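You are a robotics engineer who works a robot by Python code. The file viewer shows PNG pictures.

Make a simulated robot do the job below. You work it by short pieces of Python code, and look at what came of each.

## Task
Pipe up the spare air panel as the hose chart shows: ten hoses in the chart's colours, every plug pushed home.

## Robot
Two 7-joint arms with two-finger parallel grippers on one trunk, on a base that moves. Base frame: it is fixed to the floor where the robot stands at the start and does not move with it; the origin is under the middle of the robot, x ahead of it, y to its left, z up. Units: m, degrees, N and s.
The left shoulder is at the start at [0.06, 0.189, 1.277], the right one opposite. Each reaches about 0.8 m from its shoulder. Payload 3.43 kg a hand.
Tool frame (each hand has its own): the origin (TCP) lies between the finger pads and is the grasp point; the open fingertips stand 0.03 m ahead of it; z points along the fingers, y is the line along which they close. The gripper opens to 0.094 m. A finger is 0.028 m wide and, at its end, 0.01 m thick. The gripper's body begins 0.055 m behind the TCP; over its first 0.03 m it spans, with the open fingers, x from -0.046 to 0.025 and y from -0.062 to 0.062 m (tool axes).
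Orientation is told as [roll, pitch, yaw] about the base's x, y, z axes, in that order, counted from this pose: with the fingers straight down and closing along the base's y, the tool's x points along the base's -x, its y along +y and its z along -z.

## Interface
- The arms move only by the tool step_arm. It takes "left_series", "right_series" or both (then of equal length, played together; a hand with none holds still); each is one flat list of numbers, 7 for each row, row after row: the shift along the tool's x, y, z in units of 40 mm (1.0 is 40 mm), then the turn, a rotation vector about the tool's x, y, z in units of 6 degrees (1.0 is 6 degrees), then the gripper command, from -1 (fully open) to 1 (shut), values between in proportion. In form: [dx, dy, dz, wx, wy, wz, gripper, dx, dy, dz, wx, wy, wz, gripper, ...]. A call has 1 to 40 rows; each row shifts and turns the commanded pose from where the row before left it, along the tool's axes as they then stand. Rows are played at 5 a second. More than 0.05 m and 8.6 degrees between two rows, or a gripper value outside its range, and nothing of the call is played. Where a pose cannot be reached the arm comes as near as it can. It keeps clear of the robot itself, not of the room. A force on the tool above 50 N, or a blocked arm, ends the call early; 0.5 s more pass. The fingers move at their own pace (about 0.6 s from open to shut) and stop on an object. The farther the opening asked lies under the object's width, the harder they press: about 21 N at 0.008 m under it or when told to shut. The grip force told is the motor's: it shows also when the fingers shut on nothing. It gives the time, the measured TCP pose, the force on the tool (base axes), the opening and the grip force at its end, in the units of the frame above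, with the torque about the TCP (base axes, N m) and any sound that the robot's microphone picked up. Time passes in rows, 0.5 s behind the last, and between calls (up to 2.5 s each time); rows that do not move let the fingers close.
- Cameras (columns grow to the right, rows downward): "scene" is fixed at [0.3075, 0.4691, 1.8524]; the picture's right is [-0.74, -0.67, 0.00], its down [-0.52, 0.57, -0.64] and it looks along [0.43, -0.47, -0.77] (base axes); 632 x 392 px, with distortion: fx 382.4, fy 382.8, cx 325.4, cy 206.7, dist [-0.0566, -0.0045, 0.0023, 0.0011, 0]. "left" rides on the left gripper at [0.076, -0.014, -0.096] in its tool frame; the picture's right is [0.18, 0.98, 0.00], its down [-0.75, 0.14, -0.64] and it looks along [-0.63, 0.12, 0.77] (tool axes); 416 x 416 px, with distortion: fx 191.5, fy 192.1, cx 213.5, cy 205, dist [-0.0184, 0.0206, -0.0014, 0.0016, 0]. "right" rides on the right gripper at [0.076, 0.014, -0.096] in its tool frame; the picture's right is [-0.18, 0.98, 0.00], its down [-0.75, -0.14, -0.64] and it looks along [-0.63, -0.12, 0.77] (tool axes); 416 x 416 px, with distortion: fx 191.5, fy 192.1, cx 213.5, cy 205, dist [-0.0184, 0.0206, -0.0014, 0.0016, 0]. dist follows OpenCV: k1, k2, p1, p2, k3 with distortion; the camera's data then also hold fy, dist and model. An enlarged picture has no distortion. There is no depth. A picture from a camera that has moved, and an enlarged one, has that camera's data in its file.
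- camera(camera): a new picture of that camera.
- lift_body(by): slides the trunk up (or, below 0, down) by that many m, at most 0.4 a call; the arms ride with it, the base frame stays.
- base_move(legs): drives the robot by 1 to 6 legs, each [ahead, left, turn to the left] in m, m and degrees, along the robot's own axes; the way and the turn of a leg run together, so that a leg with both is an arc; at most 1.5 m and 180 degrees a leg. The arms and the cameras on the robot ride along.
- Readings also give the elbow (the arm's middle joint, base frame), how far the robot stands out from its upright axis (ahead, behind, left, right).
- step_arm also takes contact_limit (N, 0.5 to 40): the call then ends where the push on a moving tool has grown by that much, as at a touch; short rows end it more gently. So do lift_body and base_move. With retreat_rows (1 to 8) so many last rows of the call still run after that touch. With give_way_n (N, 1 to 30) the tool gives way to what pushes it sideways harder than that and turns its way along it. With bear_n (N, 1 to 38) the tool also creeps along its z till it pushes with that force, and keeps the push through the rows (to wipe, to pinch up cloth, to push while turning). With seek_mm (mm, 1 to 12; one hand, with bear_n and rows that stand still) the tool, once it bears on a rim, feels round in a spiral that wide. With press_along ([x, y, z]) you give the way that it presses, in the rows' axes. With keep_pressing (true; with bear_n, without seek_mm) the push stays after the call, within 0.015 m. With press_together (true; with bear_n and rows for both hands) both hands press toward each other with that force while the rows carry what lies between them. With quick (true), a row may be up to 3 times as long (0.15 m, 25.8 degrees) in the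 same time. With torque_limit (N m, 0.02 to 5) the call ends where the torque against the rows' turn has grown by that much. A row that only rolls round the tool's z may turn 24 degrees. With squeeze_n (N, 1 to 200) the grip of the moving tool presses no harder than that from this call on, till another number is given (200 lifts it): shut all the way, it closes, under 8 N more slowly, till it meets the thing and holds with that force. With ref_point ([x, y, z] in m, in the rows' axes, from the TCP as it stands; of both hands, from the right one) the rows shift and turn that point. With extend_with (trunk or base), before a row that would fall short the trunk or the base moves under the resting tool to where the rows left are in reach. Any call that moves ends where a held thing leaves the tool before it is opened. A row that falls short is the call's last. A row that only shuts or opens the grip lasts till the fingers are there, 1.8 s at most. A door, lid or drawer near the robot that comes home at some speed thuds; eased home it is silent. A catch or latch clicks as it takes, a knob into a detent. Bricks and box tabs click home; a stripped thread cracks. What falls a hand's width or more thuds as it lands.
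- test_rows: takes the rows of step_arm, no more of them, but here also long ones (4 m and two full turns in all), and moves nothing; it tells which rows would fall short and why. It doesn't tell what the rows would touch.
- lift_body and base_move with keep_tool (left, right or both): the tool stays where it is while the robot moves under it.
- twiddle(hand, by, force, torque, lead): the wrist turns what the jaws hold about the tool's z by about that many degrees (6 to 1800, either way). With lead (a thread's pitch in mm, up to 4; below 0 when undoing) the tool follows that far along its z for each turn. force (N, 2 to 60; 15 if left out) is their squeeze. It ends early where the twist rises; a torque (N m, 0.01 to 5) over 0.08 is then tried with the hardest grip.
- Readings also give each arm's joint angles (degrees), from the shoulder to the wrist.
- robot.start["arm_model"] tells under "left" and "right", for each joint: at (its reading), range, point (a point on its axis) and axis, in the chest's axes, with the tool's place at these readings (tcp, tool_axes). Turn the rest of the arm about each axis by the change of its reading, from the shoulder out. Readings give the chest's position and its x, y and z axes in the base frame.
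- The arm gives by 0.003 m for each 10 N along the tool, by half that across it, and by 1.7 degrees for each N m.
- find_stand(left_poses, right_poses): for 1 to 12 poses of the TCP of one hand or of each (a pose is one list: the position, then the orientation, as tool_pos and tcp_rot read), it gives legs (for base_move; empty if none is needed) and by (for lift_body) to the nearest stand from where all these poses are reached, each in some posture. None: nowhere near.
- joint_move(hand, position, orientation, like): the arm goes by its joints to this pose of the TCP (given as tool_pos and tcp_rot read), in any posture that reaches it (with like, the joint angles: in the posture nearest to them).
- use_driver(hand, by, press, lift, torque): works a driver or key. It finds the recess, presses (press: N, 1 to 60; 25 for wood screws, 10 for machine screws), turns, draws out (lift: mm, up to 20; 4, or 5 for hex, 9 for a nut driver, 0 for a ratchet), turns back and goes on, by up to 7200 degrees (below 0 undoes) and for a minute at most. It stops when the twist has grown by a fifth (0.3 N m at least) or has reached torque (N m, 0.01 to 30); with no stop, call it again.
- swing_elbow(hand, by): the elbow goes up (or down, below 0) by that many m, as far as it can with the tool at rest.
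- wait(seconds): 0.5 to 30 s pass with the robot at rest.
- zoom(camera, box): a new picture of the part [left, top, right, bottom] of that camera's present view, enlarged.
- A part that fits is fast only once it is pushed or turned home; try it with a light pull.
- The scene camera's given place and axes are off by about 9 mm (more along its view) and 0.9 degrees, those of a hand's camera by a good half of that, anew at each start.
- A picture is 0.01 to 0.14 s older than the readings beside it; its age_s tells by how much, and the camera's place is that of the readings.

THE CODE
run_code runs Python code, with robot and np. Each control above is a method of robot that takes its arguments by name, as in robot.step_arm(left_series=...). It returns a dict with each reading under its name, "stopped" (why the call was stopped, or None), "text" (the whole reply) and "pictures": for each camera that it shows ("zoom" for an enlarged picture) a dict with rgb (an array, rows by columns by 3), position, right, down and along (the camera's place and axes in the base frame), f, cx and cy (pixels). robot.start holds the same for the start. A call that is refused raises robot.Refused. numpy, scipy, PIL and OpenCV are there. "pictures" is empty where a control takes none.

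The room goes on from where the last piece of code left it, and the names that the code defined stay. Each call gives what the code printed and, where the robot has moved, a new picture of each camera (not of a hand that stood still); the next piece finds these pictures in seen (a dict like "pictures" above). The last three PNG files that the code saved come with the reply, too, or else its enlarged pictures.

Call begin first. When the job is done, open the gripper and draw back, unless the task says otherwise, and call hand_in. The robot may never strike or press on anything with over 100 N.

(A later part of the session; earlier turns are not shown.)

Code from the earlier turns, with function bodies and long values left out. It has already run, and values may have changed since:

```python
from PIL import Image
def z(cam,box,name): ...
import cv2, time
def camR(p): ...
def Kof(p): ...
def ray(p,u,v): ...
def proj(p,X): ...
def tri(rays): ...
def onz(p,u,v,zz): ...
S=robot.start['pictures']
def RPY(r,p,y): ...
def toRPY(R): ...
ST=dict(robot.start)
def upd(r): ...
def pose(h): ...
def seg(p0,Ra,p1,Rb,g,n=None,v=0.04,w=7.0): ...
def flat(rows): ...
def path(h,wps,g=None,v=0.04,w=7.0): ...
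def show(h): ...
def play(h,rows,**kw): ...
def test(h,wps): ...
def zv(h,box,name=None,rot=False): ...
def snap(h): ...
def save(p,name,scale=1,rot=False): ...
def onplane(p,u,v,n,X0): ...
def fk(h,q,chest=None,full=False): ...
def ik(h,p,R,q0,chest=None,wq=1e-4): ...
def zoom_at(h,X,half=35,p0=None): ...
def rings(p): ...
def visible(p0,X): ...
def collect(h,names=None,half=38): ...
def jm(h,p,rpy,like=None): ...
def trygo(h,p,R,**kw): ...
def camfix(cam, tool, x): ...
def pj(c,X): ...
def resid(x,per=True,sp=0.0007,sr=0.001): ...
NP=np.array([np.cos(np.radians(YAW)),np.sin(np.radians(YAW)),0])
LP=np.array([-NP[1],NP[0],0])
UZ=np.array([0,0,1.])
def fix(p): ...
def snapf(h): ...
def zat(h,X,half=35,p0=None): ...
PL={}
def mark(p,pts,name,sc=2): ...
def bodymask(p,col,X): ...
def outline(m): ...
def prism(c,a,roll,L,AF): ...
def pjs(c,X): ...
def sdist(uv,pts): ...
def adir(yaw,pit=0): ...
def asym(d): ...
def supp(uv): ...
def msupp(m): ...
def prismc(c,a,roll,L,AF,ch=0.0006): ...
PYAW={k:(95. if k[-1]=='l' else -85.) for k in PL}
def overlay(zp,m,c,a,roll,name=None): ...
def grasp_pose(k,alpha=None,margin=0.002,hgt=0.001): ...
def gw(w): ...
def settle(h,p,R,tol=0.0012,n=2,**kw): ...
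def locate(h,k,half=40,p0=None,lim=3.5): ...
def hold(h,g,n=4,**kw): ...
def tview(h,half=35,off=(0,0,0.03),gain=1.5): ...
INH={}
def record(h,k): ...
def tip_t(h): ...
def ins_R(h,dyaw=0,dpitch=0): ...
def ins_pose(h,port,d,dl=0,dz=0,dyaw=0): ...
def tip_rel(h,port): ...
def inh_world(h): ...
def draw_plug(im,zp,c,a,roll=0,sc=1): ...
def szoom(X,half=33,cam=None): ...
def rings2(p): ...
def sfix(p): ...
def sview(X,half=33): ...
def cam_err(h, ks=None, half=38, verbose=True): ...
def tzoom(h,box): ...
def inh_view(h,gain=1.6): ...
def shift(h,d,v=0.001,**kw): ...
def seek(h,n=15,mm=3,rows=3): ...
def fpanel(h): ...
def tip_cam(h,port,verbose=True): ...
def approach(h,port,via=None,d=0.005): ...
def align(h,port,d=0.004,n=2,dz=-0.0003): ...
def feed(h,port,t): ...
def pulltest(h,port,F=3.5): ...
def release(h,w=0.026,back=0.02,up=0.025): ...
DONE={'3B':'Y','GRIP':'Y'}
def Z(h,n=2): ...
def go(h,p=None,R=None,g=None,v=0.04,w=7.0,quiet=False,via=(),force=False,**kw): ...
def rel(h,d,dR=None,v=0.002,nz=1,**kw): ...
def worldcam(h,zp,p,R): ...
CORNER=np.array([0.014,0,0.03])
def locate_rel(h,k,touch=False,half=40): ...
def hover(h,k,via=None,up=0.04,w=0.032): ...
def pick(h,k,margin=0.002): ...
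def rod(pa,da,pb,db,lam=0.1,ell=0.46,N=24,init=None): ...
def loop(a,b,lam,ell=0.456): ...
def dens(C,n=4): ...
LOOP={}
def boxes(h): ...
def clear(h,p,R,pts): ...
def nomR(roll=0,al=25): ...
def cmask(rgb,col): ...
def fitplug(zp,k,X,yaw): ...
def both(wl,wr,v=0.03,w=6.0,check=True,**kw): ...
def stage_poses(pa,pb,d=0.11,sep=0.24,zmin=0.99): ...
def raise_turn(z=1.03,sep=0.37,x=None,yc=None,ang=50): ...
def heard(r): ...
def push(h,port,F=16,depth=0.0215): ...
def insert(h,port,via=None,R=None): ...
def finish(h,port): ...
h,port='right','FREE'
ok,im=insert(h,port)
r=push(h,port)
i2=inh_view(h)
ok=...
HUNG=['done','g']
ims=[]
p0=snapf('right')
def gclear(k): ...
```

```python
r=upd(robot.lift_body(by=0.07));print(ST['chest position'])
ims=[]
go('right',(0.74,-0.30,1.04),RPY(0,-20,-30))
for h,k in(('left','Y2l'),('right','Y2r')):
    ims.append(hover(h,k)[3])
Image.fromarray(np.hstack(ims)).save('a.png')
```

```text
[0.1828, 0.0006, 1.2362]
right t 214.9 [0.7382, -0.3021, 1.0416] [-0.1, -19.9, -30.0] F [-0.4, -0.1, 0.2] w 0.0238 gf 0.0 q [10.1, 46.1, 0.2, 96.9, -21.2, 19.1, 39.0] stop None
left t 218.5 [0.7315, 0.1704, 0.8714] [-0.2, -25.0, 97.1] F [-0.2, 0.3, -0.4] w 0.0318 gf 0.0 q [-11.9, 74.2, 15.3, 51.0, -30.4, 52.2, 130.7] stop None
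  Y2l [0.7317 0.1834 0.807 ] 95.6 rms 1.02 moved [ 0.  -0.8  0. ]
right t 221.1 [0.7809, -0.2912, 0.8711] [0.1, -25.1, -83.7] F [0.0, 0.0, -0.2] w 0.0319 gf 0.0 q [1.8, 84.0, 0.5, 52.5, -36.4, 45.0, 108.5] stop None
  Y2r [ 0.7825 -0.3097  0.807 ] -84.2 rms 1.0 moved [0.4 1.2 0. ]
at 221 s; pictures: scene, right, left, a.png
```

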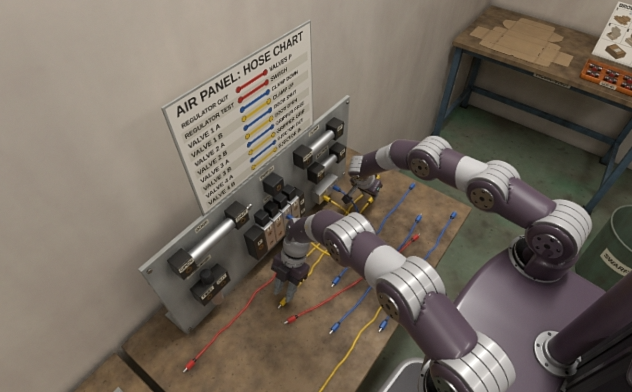

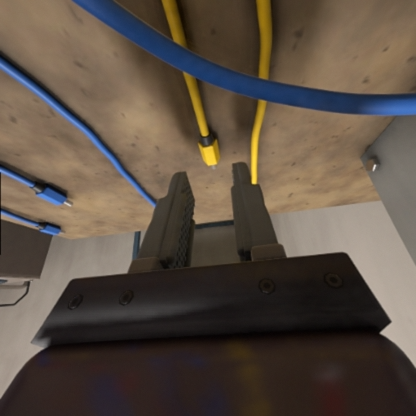

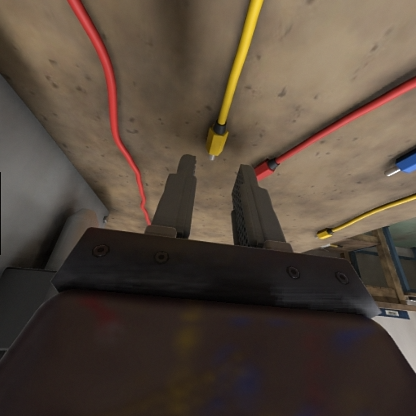

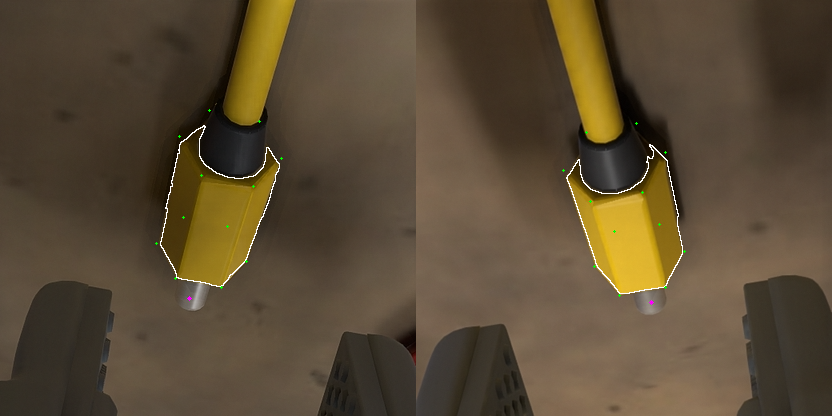

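```python
i1=pick('left','Y2l');Image.fromarray(i1).save('a.png')
i2=pick('right','Y2r')
Image.fromarray(np.vstack([i1,i2])).save('a.png')
```

```text
STOPPED stopped in row 9 (left hand): the force on the tool changed by as much as was asked; the commanded pose now lies on the row's line, as far along as the tool got
  Y2l [0.7313 0.1818 0.807 ] 106.6 rms 1.41 moved [-0.4 -1.6  0. ]
  corner z 0.7997 axial err 1.1 lat -3.1 yaw 10.9
STOPPED stopped in row 5 (left hand): the force on the tool changed by as much as was asked; the commanded pose now lies on the row's line, as far along as the tool got
  Y2l [0.7316 0.1832 0.807 ] 95.3 rms 0.7 moved [0.3 1.4 0. ]
  corner z 0.7997 axial err 0.8 lat 3.2 yaw -6.9
STOPPED stopped in row 7 (left hand): the force on the tool changed by as much as was asked; the commanded pose now lies on the row's line, as far along as the tool got
  Y2l [0.7326 0.1828 0.807 ] 106.2 rms 1.72 moved [ 1.  -0.3  0. ]
  corner z 0.7993 axial err -0.1 lat -4.2 yaw 10.8
  in hand left [-0.0033  0.0006  0.0305] [-0.9075  0.      0.42  ] width 0.0147 grip 20.9
STOPPED stopped in row 10 (right hand): the force on the tool changed by as much as was asked; the commanded pose now lies on the row's line, as far along as the tool got
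  Y2r [ 0.7828 -0.3104  0.807 ] -84.5 rms 1.33 moved [ 0.3 -0.7  0. ]
  corner z 0.8001 axial err 0.7 lat 0.3 yaw -0.6
  in hand right [-0.0034  0.      0.0306] [-0.9063  0.      0.4226] width 0.0148 grip 20.9
at 238 s; pictures: scene, right, left, a.png
```

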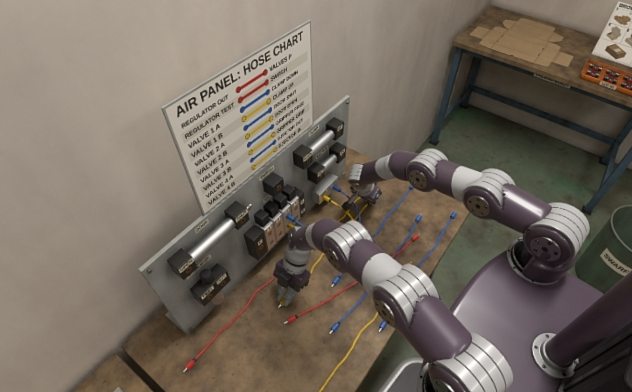

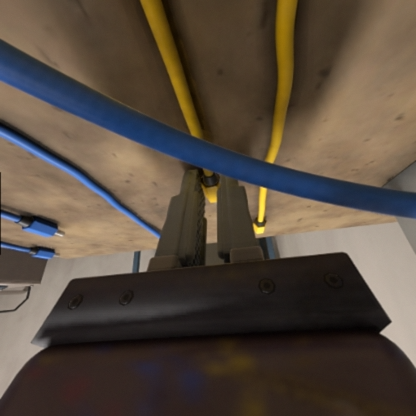

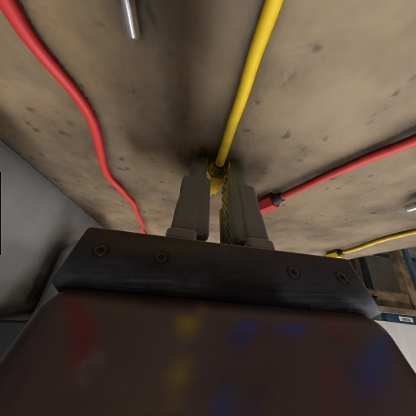

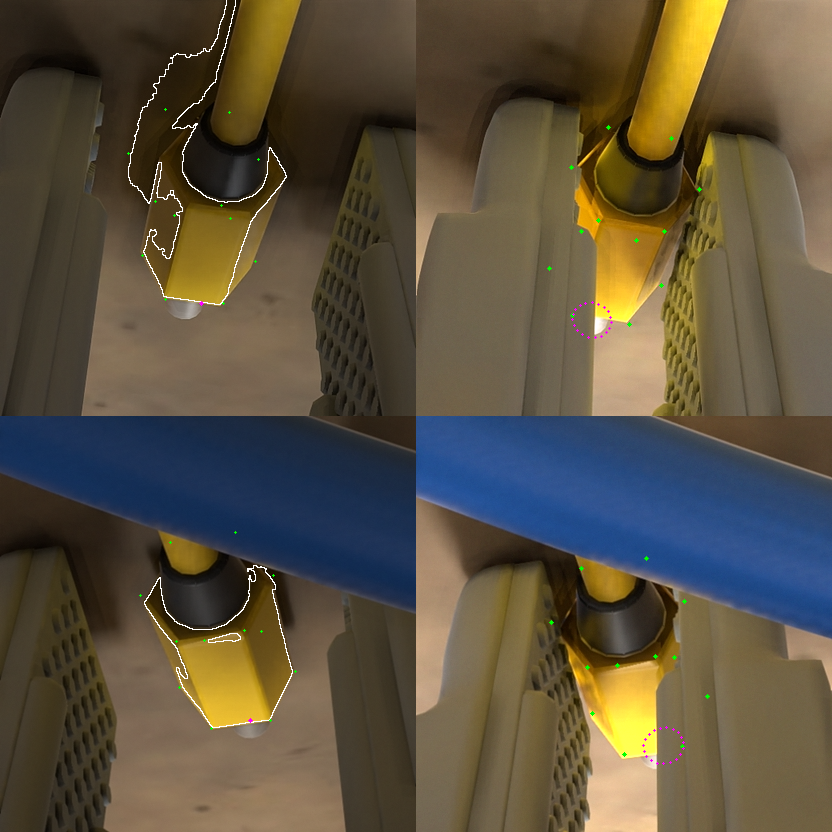

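```python
def cmask(rgb,col):
    rgb=cv2.GaussianBlur(rgb,(0,0),0.8)
    hsv=cv2.cvtColor(rgb,cv2.COLOR_RGB2HSV);H,Sa,V=[hsv[...,i].astype(int) for i in range(3)]
    if col=='Y': m=(H>=18)&(H<=33)&(Sa>175)&(V>62)
    if col=='R': m=((H<=5)|(H>=172))&(Sa>145)&(V>52)
    if col=='B': m=(H>=100)&(H<=125)&(Sa>80)&(V>30)
    return m.astype(np.uint8)
def locate_rel(h,k,touch=False,half=40):
    p,R=pose(h)
    if touch: p=p+UZ*(0.8002-(p+R@CORNER)[2])
    zp=worldcam(h,zat(h,PL[k],half),p,R)
    e,c,yaw,im=fitplug(zp,k,PL[k],PYAW[k])
    print(' ',k,c,round(yaw,1),'rms',round(e,2),'moved',((c-PL[k])*1000).round(1))
    if touch and (abs(yaw-PYAW[k])>5 or np.linalg.norm(c-PL[k])>0.005): e=9
    if e<4: PL[k]=c;PYAW[k]=yaw
    return e,p,R,im
INH['left']['c']=np.array([-0.0029,0.0004,0.0303])
pl,Rl=pose('left');pr,Rr=pose('right')
both([(pl+[0,-0.001,0.025],None),(pl+[-0.08,-0.002,0.035],None),(pl+[-0.16,-0.003,0.04],None)],[(pr+[0,0.001,0.025],None),(pr+[-0.08,0.002,0.035],None),(pr+[-0.18,0.003,0.04],None)],v=0.012)
a=z('scene',[270,160,430,300],'a.png')
```

```text
left t 242.0 [0.5717, 0.1658, 0.8726] [0.0, -25.2, 95.4] F [0.1, -0.6, -1.1] w 0.0147 gf 20.7 q [-17.9, 49.8, 32.8, 89.5, -53.8, 29.0, 165.4] stop None
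right t 242.0 [0.5998, -0.2919, 0.8722] [0.0, -24.9, -84.5] F [-0.4, 0.1, 0.8] w 0.0148 gf 20.8 q [2.7, 47.2, 37.0, 87.6, -80.7, 25.0, 160.7] stop None
a.png (389, 632, 3) {'position': array([0.3075, 0.4691, 1.8524]), 'right': array([-0.7419, -0.6705,  0.    ]), 'down': array([-0.5161,  0.5711, -0.6384]), 'along': array([ 0.428 , -0.4737, -0.7697]), 'f': 1059.2, 'cx': 247.4, 'cy': 130.0, 'age_s': 0.056}
at 242 s; pictures: scene, right, left, a.png
```

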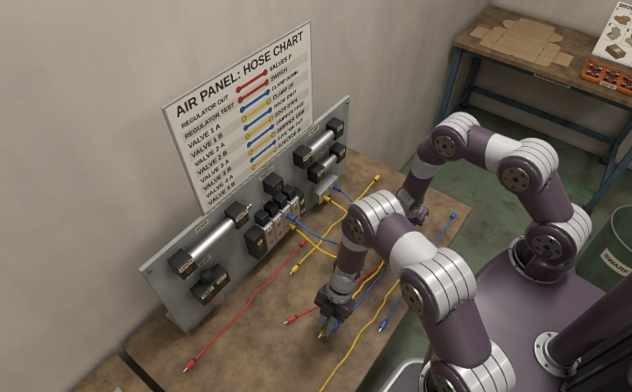

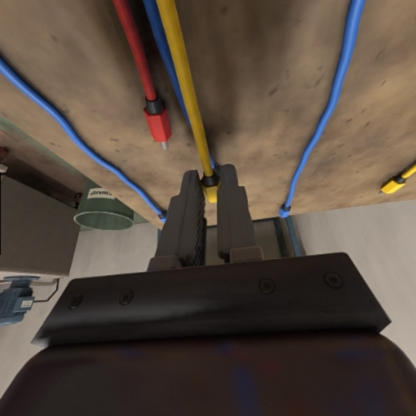

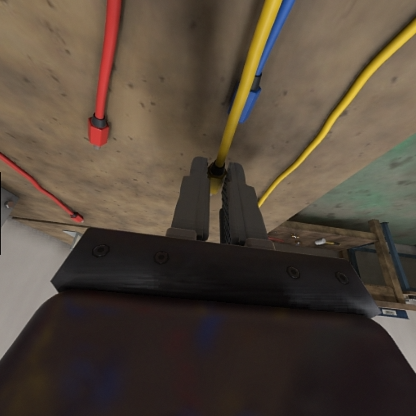

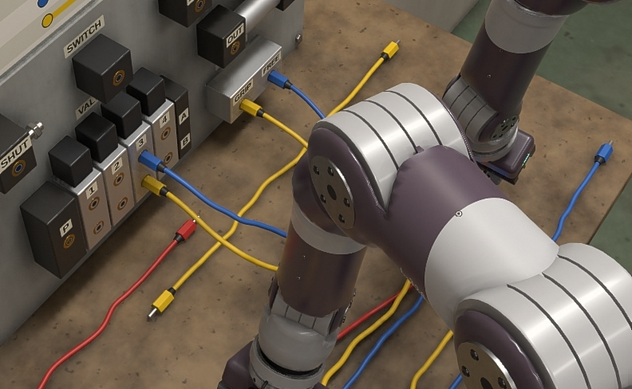

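```python
raise_turn(z=1.08,x=0.64,yc=-0.12)
r=upd(robot.lift_body(by=-0.07))
L1,R1=stage_poses('4B','EIN',zmin=1.01)
both([L1],[R1])
Image.fromarray(np.hstack([inh_view('left'),inh_view('right')])).save('a.png')
```

```text
left t 245.0 [0.6211, 0.0635, 1.0799] [0.1, -25.0, 55.3] F [-0.6, 0.0, -0.4] w 0.0148 gf 20.8 q [-30.6, 25.5, 17.4, 102.5, -40.7, 40.3, 118.7] stop None
right t 245.0 [0.6589, -0.3045, 1.0801] [0.1, -25.2, -44.4] F [-0.4, -0.8, 0.6] w 0.0148 gf 21.1 q [8.6, 26.3, 9.8, 113.8, -58.7, 16.9, 90.7] stop None
left t 249.1 [0.718, -0.0354, 1.0378] [-0.2, -25.0, 5.6] F [0.0, 0.5, 0.1] w 0.0148 gf 20.9 q [-30.5, 37.1, 6.7, 89.1, -30.1, 29.6, 60.3] stop None
right t 249.1 [0.7429, -0.2814, 1.0354] [-0.2, -25.2, 5.4] F [-0.4, 0.5, 0.0] w 0.0148 gf 21.3 q [13.4, 41.1, -8.3, 105.4, 24.1, 19.3, -39.9] stop None
at 249 s; pictures: scene, right, left, a.png
```

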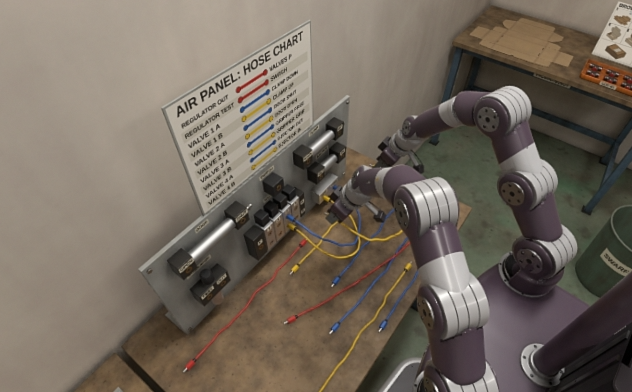

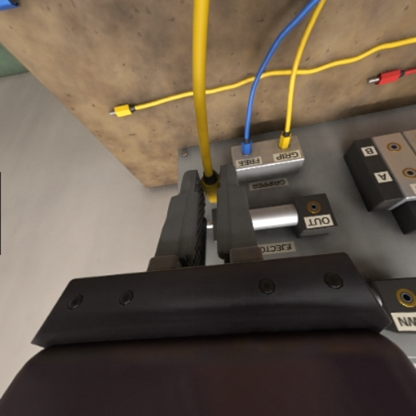

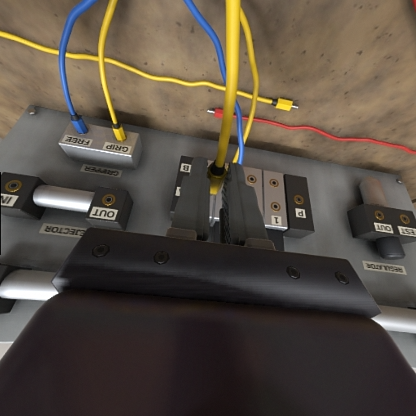

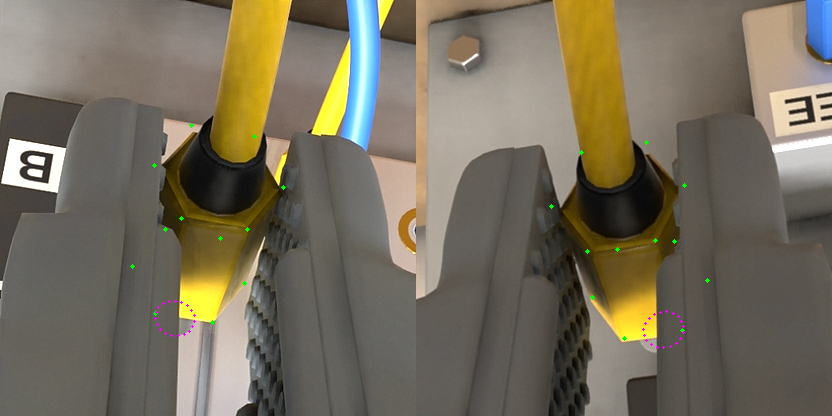

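```python
def finish(h,port):
    t=align(h,port);feed(h,port,t)
    i1=inh_view(h);ok=False
    if tip_rel(h,port)[0]>-0.2:
        F=fpanel(h);rel(h,(LP*F[1]+UZ*F[2])*0.00015,nz=0)
        r=push(h,port)
        i2=inh_view(h)
        if heard(r) and tip_rel(h,port)[0]>9.5: ok=pulltest(h,port)
    else: i2=i1
    print(port,'OK' if ok else 'NOT OK')
    if ok: DONE[port]=INH[h]['k'][0]
    return ok,np.hstack([i1,i2])
def align(h,port,d=0.004,n=2,dz=-0.0003):
    for i in range(n+1):
        t,nr=tip_cam(h,port,False)
        if nr==0: t=(t+tip_rel(h,port)/1000)/2
        e=np.array([-d,0,dz])-t
        print(' tip',(t*1000).round(1),'rings',nr)
        tol=0.0006 if nr else 0.001
        if (abs(e[1])<tol and abs(e[2])<tol) or i==n: return t
        e*=0.8 if nr else 0.6
        rel(h,NP*e[0]+LP*e[1]+UZ*e[2],v=0.005,nz=1)
h,port='left','4B'
ok,im=insert(h,port,via=[ins_pose(h,port,0.022,-0.015,0.07),ins_pose(h,port,0.012,-0.008,0.005)])
Image.fromarray(im).save('a.png')
```

```text
left t 256.8 [0.8237, -0.0228, 0.9338] [0.0, -24.8, 5.2] F [0.1, 0.1, -0.8] w 0.0148 gf 21.4 q [-23.8, 66.3, 1.9, 59.2, -22.3, 32.4, 45.7] stop None
 tip [-4.2  0.7 -2.8] rings 2
 tip [-4.1  0.4 -0.9] rings 2
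STOPPED stopped in row 8 (left hand): the force on the tool changed by as much as was asked; the commanded pose now lies on the row's line, as far along as the tool got
 fed [ 3.2 -0.  -1.2] F [-0.6 -2.4 -0.5] [-0.1, -24.8, 5.2]
STOPPED stopped in row 16 (left hand): the force on the tool changed by as much as was asked; the commanded pose now lies on the row's line, as far along as the tool got
 pushed [12.9 -0.  -0.4] F [-3.6 -2.7  0.2] [-0.1, -24.4, 5.0] ['heard: snap'] w 0.0148
 pull test: F 4.1 depth 12.9 -> 13.0
4B OK
at 266 s; pictures: scene, left, a.png
```

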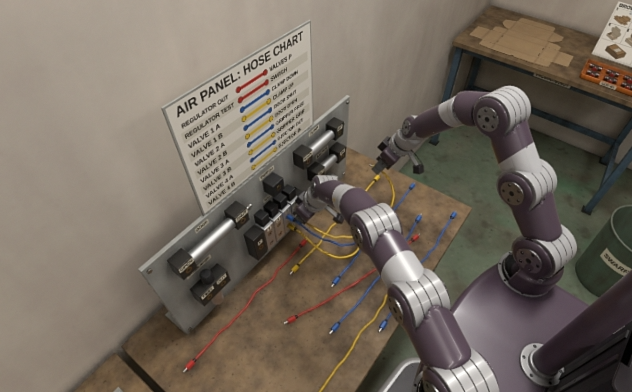

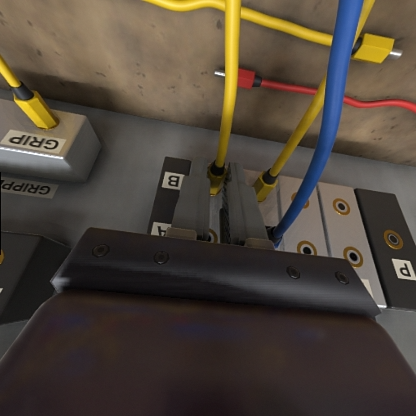

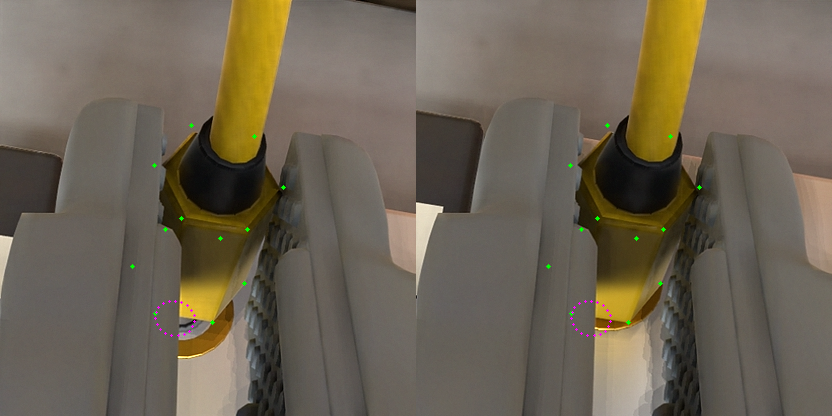

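```python
release(h,0.023,back=0.008,up=0.04)
go(h,pose(h)[0]-NP*0.07+UZ*0.10+LP*0.08,None,via=[(pose(h)[0]-NP*0.02+UZ*0.05,None)])
h,port='right','EIN'
ok,im=insert(h,port)
Image.fromarray(im).save('a.png')
if ok: release(h,0.024);go(h,pose(h)[0]-NP*0.08+UZ*0.06-LP*0.04,None)
```

```text
left t 268.8 [0.8323, -0.0225, 0.9751] [-0.1, -25.2, 5.4] F [-0.6, -0.3, -0.5] w 0.0228 gf 0.1 q [-23.4, 64.0, 0.0, 57.7, -19.7, 37.4, 42.3] stop None
left t 270.6 [0.755, 0.0502, 1.0754] [0.2, -25.1, 5.2] F [-0.1, 1.0, 0.0] w 0.0228 gf 0.0 q [-18.9, 33.5, 6.2, 87.8, -20.1, 30.9, 39.5] stop None
right t 275.5 [0.8451, -0.273, 1.0113] [0.0, -24.9, 5.2] F [0.3, -0.3, 0.3] w 0.0148 gf 20.8 q [10.0, 61.0, -12.1, 75.3, 12.0, 32.1, -24.1] stop None
 tip [-6.1  0.   0.1] rings 1
STOPPED stopped in row 10 (right hand): the force on the tool changed by as much as was asked; the commanded pose now lies on the row's line, as far along as the tool got
 fed [ 2.7 -0.1 -1.6] F [0.2 0.3 0.4] [0.2, -24.6, 5.3]
STOPPED stopped in row 15 (right hand): the force on the tool changed by as much as was asked; the commanded pose now lies on the row's line, as far along as the tool got
 pushed [11.7 -0.9 -0.7] F [-5.6 -1.6 -0.2] [-0.3, -24.1, 5.4] ['heard: snap'] w 0.0148
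 pull test: F 5.6 depth 11.7 -> 13.3
EIN OK
right t 287.8 [0.8424, -0.2735, 1.0364] [-0.1, -25.3, 5.3] F [-0.6, 0.4, 0.3] w 0.0238 gf 0.1 q [10.1, 57.9, -12.0, 76.0, 11.5, 34.0, -23.5] stop None
right t 289.2 [0.7674, -0.3187, 1.0993] [-0.1, -24.9, 5.2] F [0.5, 0.2, 0.0] w 0.0238 gf 0.1 q [17.3, 41.0, -10.7, 93.0, 16.5, 34.5, -34.4] stop None
at 289 s; pictures: scene, right, left, a.png
```

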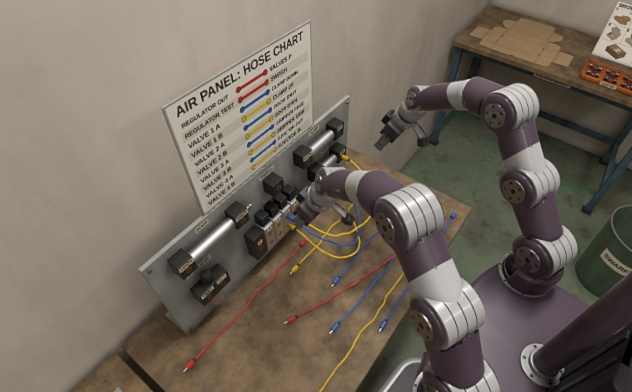

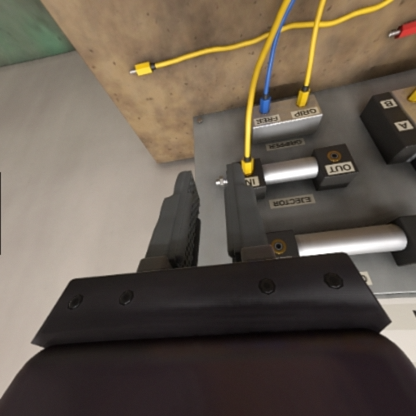

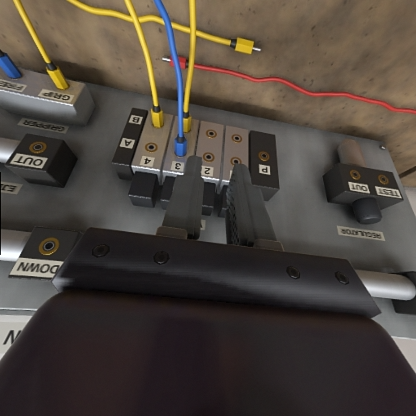

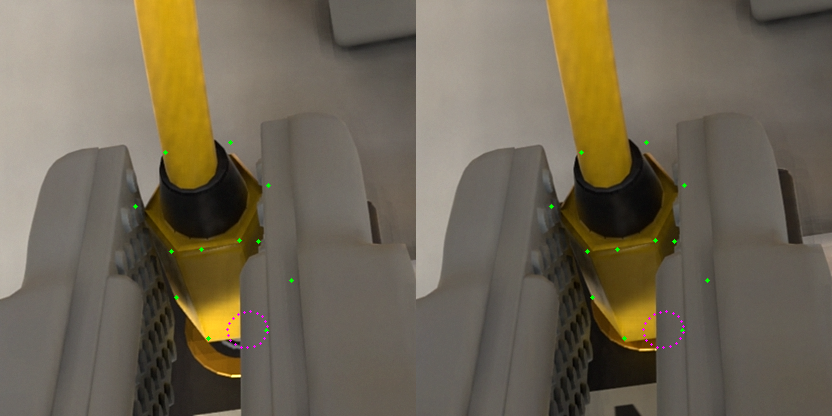

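```python
for k in('Y2l','Y2r'): PL.pop(k)
HUNG.append('i')
for k in('B2l','Y1r','R1l'): print(k,{a:(int(b[0]),int(b[1])) for a,b in gclear(k).items()})
r=upd(robot.lift_body(by=0.06))
go('left',(0.60,0.08,1.06),RPY(0,-5,-15),g=gw(0.032))
go('right',(0.68,-0.42,1.02),RPY(0,-20,-40),g=gw(0.032))
pl=snapf('left');im=cv2.resize(pl['rgb'],None,fx=2,fy=2,interpolation=cv2.INTER_CUBIC)
for k in HUNG:
    for u,v in proj(pl,LOOP[k][::4])*2+.5: cv2.circle(im,(int(u),int(v)),2,(0,255,0),-1)
Image.fromarray(im).save('a.png')
e,im=locate('left','B2l')
```

```text
B2l {'done': (5, 1), 'g': (-11, 2), 'i': (-1, 6)}
Y1r {'done': (87, 6), 'g': (33, 6), 'i': (-9, 7)}
R1l {'done': (308, 6), 'g': (309, 6), 'i': (348, 6)}
left t 292.1 [0.6007, 0.0836, 1.0616] [-0.2, -5.1, -15.0] F [0.7, 0.5, -0.3] w 0.0322 gf 0.1 q [-16.4, 22.7, 14.4, 111.3, -0.1, 26.3, 1.5] stop None
right t 294.3 [0.6791, -0.4187, 1.0224] [0.2, -20.0, -39.9] F [-0.4, -0.2, 0.1] w 0.0317 gf 0.0 q [25.7, 45.4, -0.1, 101.8, -19.8, 13.9, 32.5] stop None
B2l [0.6606 0.0248 0.807 ] 96.5 rms 0.7 moved [ 0.2 -0.4  0. ]
at 294 s; pictures: scene, right, left, a.png
```

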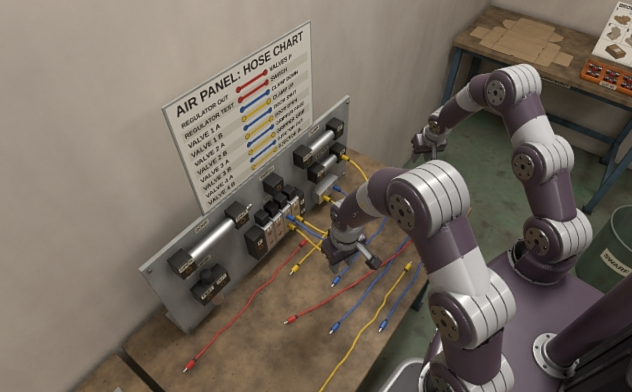

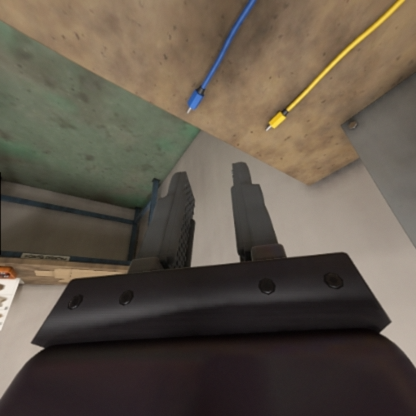

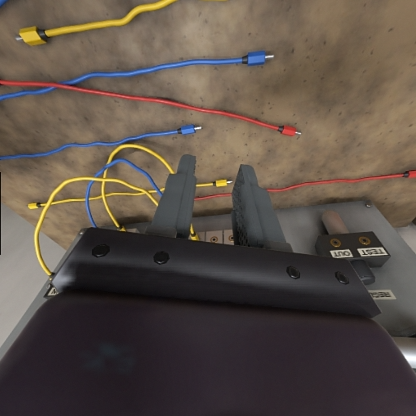

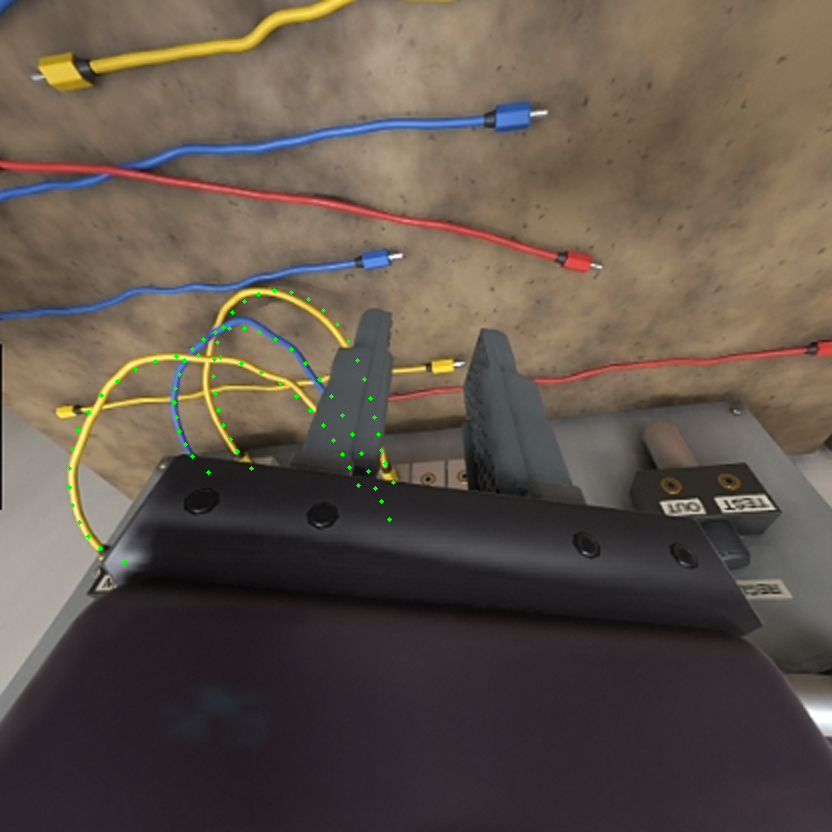

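```python
ims=[]
p,R=grasp_pose('B2l')
ims.append(hover('left','B2l',via=[(p+[-0.06,0,0.13],R),(p+[-0.03,0,0.05],R)])[3])
ims.append(hover('right','B2r')[3])
Image.fromarray(np.hstack(ims)).save('b.png')
i2=pick('right','B2r');Image.fromarray(i2).save('a.png')
i1=pick('left','B2l')
Image.fromarray(np.vstack([i1,i2])).save('a.png')
```

```text
left t 299.4 [0.6622, 0.0088, 0.8713] [-0.3, -25.3, 96.5] F [0.0, -0.5, 0.1] w 0.0322 gf 0.0 q [-31.7, 76.5, 5.0, 62.0, -24.3, 55.1, 145.5] stop None
  B2l [0.6595 0.0247 0.807 ] 95.4 rms 1.26 moved [-1.1 -0.1  0. ]
right t 301.7 [0.7068, -0.4581, 0.8725] [0.2, -24.9, -82.7] F [0.6, -0.2, -0.4] w 0.0317 gf 0.2 q [21.9, 71.6, 9.2, 66.7, -49.8, 28.7, 104.3] stop None
  B2r [ 0.7085 -0.4706  0.807 ] -84.3 rms 0.87 moved [0.4 1.4 0. ]
STOPPED stopped in row 8 (right hand): the force on the tool changed by as much as was asked; the commanded pose now lies on the row's line, as far along as the tool got
  B2r [ 0.7084 -0.4721  0.807 ] -83.8 rms 1.38 moved [-0.1 -1.5  0. ]
  corner z 0.7997 axial err 1.8 lat -0.6 yaw 0.6
STOPPED stopped in row 7 (right hand): the force on the tool changed by as much as was asked; the commanded pose now lies on the row's line, as far along as the tool got
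  B2r [ 0.7084 -0.4707  0.807 ] -83.9 rms 1.15 moved [0.1 1.4 0. ]
  corner z 0.8 axial err -0.3 lat -0.4 yaw -0.1
  in hand right [-0.0023  0.      0.0302] [-0.9041  0.      0.4274] width 0.0149 grip 20.5
STOPPED stopped in row 9 (left hand): the force on the tool changed by as much as was asked; the commanded pose now lies on the row's line, as far along as the tool got
  B2l [0.6593 0.024  0.807 ] 96.6 rms 1.38 moved [-0.3 -0.6  0. ]
  corner z 0.8004 axial err -0.2 lat -0.0 yaw 1.0
  in hand left [-0.0028  0.0006  0.0303] [-0.9078  0.      0.4195] width 0.0148 grip 21.6
at 315 s; pictures: scene, right, left, b.png, a.png
```

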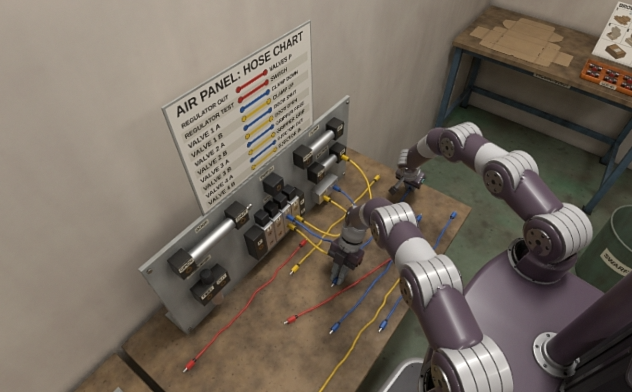

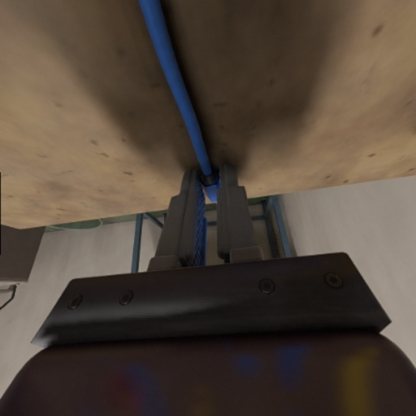

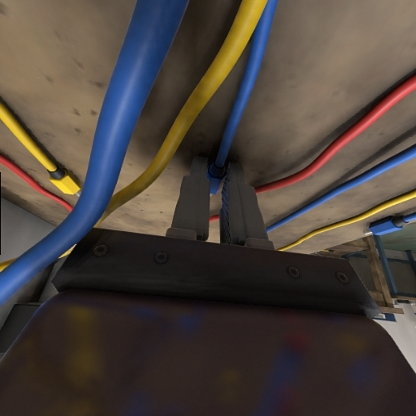

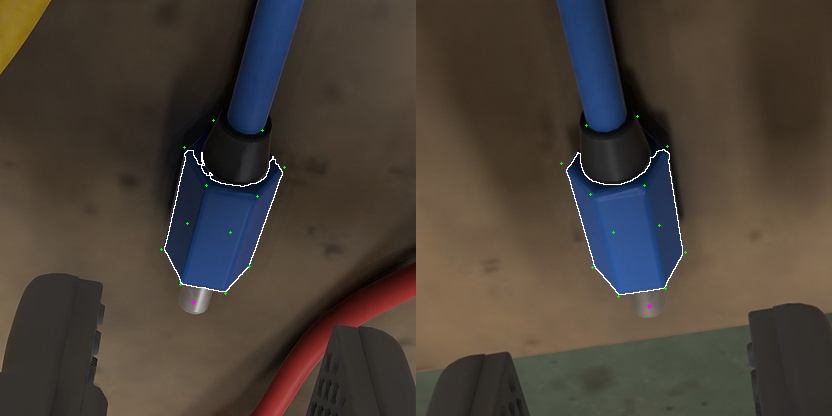

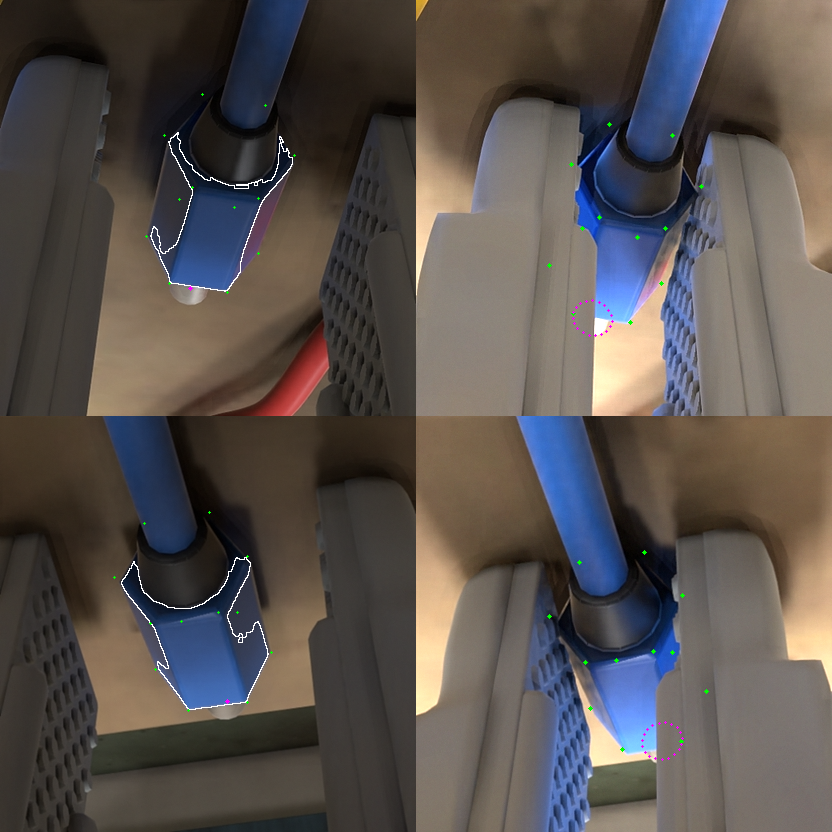

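```python
pl,Rl=pose('left');pr,Rr=pose('right')
both([(pl+[-0.02,-0.001,0.02],None),(pl+[-0.07,-0.003,0.035],None)],[(pr+[-0.02,0.001,0.02],None),(pr+[-0.09,0.003,0.035],None)],v=0.012)
raise_turn(z=1.09,x=0.63,yc=-0.12)
r=upd(robot.lift_body(by=-0.05))
L1,R1=stage_poses('4A','EOUT',sep=0.26,zmin=1.04)
L1=ins_pose('left','4A',0.10,0.01,0.085);R1=ins_pose('right','EOUT',0.11,-0.10,0.07)
both([L1],[R1])
Image.fromarray(np.hstack([inh_view('left'),inh_view('right')])).save('a.png')
```

```text
left t 317.3 [0.5916, 0.0048, 0.8671] [0.1, -24.8, 95.5] F [0.2, 1.2, 0.3] w 0.0148 gf 21.3 q [-36.7, 65.9, 13.7, 76.5, -26.3, 44.2, 154.5] stop None
right t 317.3 [0.6168, -0.4521, 0.8662] [0.1, -25.2, -83.9] F [-0.1, -0.2, -0.3] w 0.0149 gf 21.1 q [25.6, 52.9, 33.6, 75.3, -79.5, 21.5, 134.4] stop None
left t 320.2 [0.6111, 0.0675, 1.091] [0.2, -25.0, 55.3] F [0.6, 0.6, -0.6] w 0.0148 gf 21.4 q [-31.0, 24.1, 13.3, 107.2, -40.1, 41.0, 118.4] stop None
right t 320.2 [0.647, -0.3036, 1.0936] [0.3, -25.0, -44.6] F [1.1, 0.2, -0.3] w 0.0149 gf 21.4 q [8.8, 20.7, 12.9, 113.7, -51.1, 18.4, 82.8] stop None
left t 324.3 [0.731, -0.0242, 1.0647] [0.1, -24.8, 4.9] F [0.3, 0.8, 0.0] w 0.0148 gf 20.9 q [-28.6, 38.1, 3.9, 88.3, -26.7, 31.4, 54.3] stop None
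right t 324.3 [0.7416, -0.263, 1.0809] [0.3, -25.2, 5.4] F [0.3, -0.1, 0.0] w 0.0149 gf 21.1 q [11.3, 35.0, -4.7, 103.8, 19.3, 22.7, -33.1] stop None
at 324 s; pictures: scene, right, left, a.png
```

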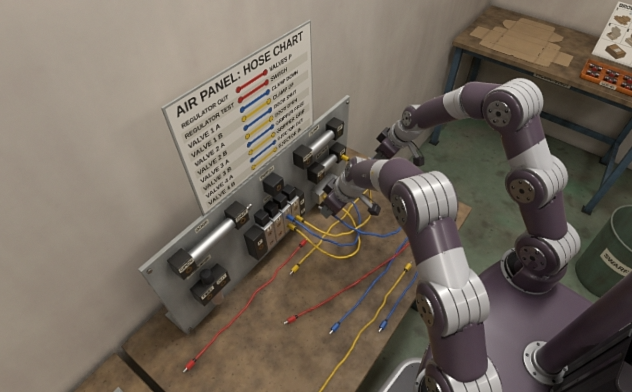

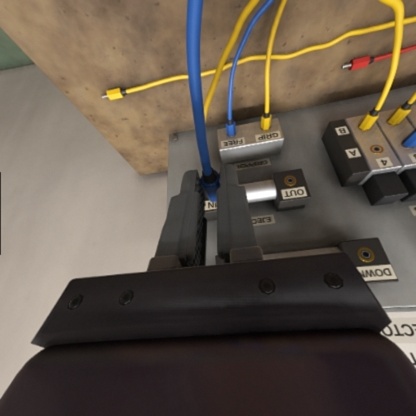

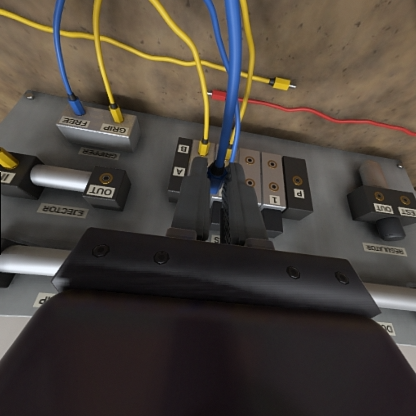

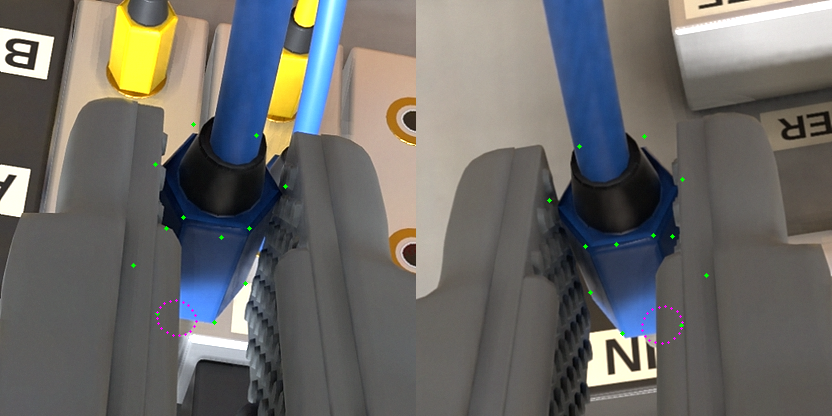

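```python
h,port='left','4A'
ok,im1=insert(h,port,via=[ins_pose(h,port,0.025,-0.005,0.04),ins_pose(h,port,0.012,-0.003,0.005)])
Image.fromarray(im1).save('a.png')
assert ok
release(h,0.023,back=0.008,up=0.035)
go(h,pose(h)[0]-NP*0.08+UZ*0.09+LP*0.14,None,via=[(pose(h)[0]-NP*0.02+UZ*0.04,None)])
h,port='right','EOUT'
ok,im2=insert(h,port,via=[ins_pose(h,port,0.06,0,0.06),ins_pose(h,port,0.025,0,0.015)])
Image.fromarray(np.vstack([im1,im2])).save('a.png')
if ok: release(h,0.024);go(h,pose(h)[0]-NP*0.08+UZ*0.08-LP*0.06,None)
```

```text
left t 330.2 [0.8192, -0.0225, 0.9834] [0.2, -24.8, 5.4] F [-0.9, 0.0, 0.4] w 0.0148 gf 21.0 q [-24.0, 62.3, 0.1, 62.8, -21.5, 34.7, 45.1] stop None
 tip [-8.9  2.3  0.9] rings 5
 tip [-4.6  0.2  0.6] rings 5
 tip [-4.2  0.6  0.2] rings 5
STOPPED stopped in row 8 (left hand): the force on the tool changed by as much as was asked; the commanded pose now lies on the row's line, as far along as the tool got
 fed [ 2.7 -0.4 -0.7] F [-1.1  0.9  0.6] [0.3, -24.6, 5.4]
STOPPED stopped in row 16 (left hand): the force on the tool changed by as much as was asked; the commanded pose now lies on the row's line, as far along as the tool got
 pushed [12.8  0.1 -0.5] F [-5.3  0.5  2.2] [0.1, -24.4, 5.5] ['heard: snap'] w 0.0148
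 pull test: F 6.2 depth 12.8 -> 12.7
4A OK
left t 342.7 [0.8316, -0.0236, 1.0154] [0.2, -25.0, 5.4] F [0.6, -0.4, 0.5] w 0.0229 gf 0.1 q [-23.7, 62.6, -2.2, 58.4, -18.8, 40.6, 41.4] stop None
left t 344.7 [0.7418, 0.1077, 1.1044] [0.2, -25.0, 5.4] F [0.6, -0.6, 0.4] w 0.0229 gf 0.1 q [-12.3, 27.7, 5.9, 95.8, -16.4, 27.6, 30.9] stop None
right t 353.3 [0.8334, -0.1526, 1.0102] [-0.2, -25.3, 5.6] F [-0.7, -0.2, -0.8] w 0.0149 gf 20.9 q [-3.2, 55.8, -5.6, 79.9, 2.1, 24.5, -4.1] stop None
 tip [-7.2  0.6 -1.1] rings 0
STOPPED stopped in row 11 (right hand): the force on the tool changed by as much as was asked; the commanded pose now lies on the row's line, as far along as the tool got
 fed [ 3.6 -0.6 -0.8] F [ 0.1  0.4 -3.2] [-0.2, -25.1, 5.6]
STOPPED stopped in row 15 (right hand): the force on the tool changed by as much as was asked; the commanded pose now lies on the row's line, as far along as the tool got
 pushed [13.6 -0.1 -0.6] F [-3.5 -2.1 -0.7] [-0.5, -24.5, 5.5] ['heard: snap'] w 0.0149
 pull test: F 5.5 depth 13.6 -> 13.4
EOUT OK
right t 366.5 [0.8304, -0.1524, 1.0357] [0.2, -25.3, 5.3] F [0.2, -1.0, 0.1] w 0.0237 gf 0.1 q [-3.2, 53.0, -5.8, 80.1, 2.3, 27.4, -3.9] stop None
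right t 368.7 [0.7625, -0.2192, 1.1148] [0.2, -25.3, 5.3] F [0.4, 0.6, 0.1] w 0.0237 gf 0.0 q [5.2, 33.9, -4.7, 97.3, 9.6, 28.9, -17.8] stop None
at 369 s; pictures: scene, right, left, a.png
```

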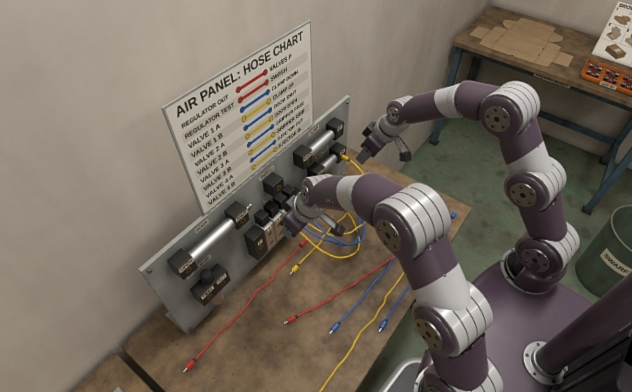

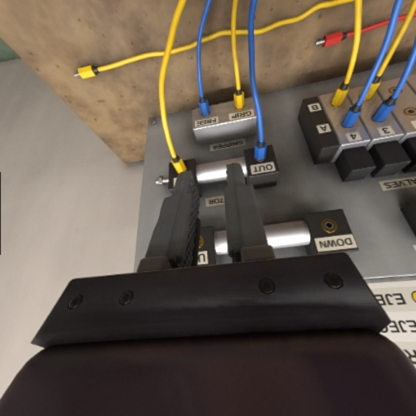

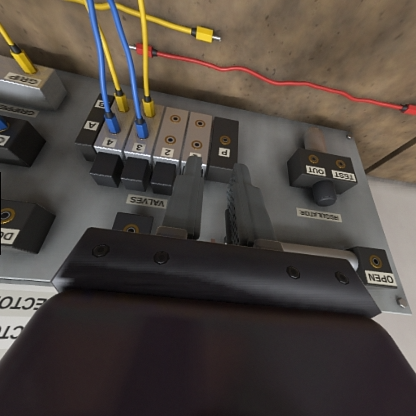

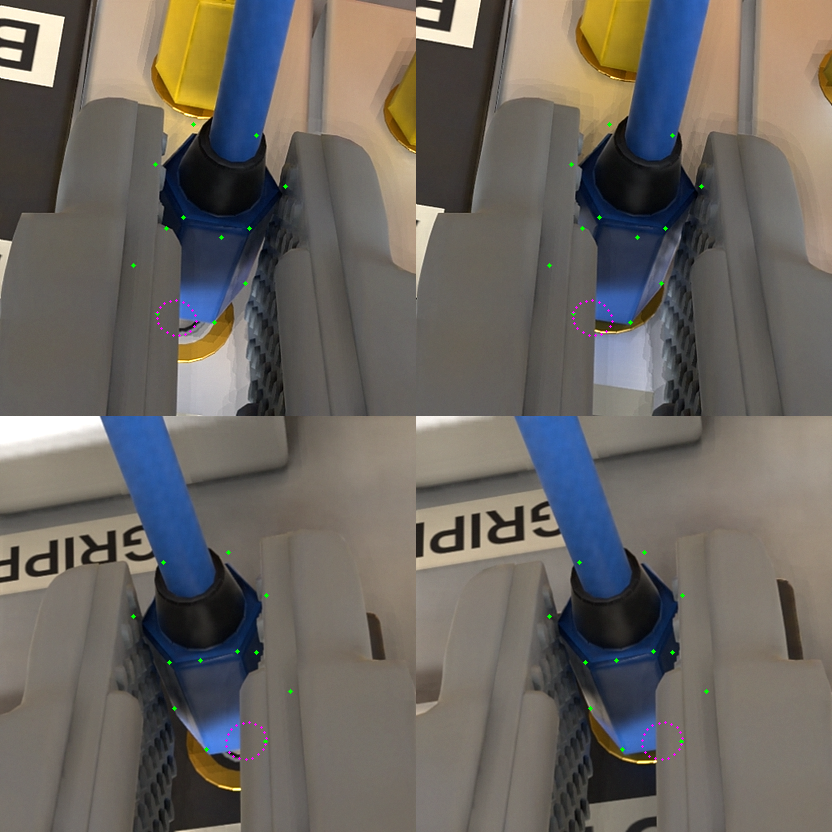

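```python
for k in('B2l','B2r'): PL.pop(k)
HUNG.append('h')
print('leg feet',onz(S['left'],268,100,0.0),onz(S['left'],105,80,0.0),'base',onz(S['left'],143,8,0.25),onz(S['left'],238,12,0.25),onz(S['left'],190,41,0.25))
for k in('R2l','R2r'): print(k,{a:(int(b[0]),int(b[1])) for a,b in gclear(k).items()})
print(ST['chest position'])
r=upd(robot.lift_body(by=0.02))
go('left',(0.64,0.22,1.05),RPY(0,-20,35),g=gw(0.032))
go('right',(0.62,-0.30,1.05),RPY(0,-15,-40),g=gw(0.032))
ims=[hover('left','R2l')[3],hover('right','R2r')[3]]
Image.fromarray(np.hstack(ims)).save('b.png')
```

```text
leg feet [0.4437 0.519  0.    ] [ 0.5238 -0.4806  0.    ] base [ 0.1905 -0.1716  0.25  ] [0.1288 0.2087 0.25  ] [0.2516 0.0251 0.25  ]
R2l {'done': (82, 6), 'g': (94, 6), 'i': (137, 6), 'h': (99, 6)}
R2r {'done': (95, 6), 'g': (85, 6), 'i': (71, 2), 'h': (57, 6)}
[0.1807, 0.0011, 1.1807]
left t 372.1 [0.6389, 0.2172, 1.0502] [-0.2, -19.8, 35.2] F [-0.2, -0.3, 0.4] w 0.0317 gf 0.0 q [-1.9, 16.8, 20.6, 111.3, -38.8, 18.8, 72.7] stop None
right t 374.0 [0.62, -0.2995, 1.0497] [-0.2, -15.1, -39.8] F [-0.2, 0.2, 1.5] w 0.0316 gf 0.0 q [12.7, 24.2, 6.9, 117.7, -21.8, 19.0, 47.1] stop None
left t 376.2 [0.6707, 0.195, 0.8731] [0.3, -25.3, 72.8] F [-0.6, -0.5, 0.0] w 0.0317 gf 0.1 q [-10.7, 45.2, 38.3, 73.8, -54.3, 31.5, 132.7] stop None
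  R2l [0.674  0.2058 0.807 ] 73.5 rms 1.1 moved [-0.2 -2.7  0. ]
right t 379.1 [0.5714, -0.2609, 0.8762] [-0.1, -25.0, -97.4] F [0.0, -0.6, 0.2] w 0.0316 gf 0.0 q [-2.4, 37.6, 41.9, 90.3, -61.1, 28.4, 158.6] stop None
  R2r [ 0.5672 -0.2781  0.807 ] -96.5 rms 0.97 moved [-0.7  0.7  0. ]
at 379 s; pictures: scene, right, left, b.png
```

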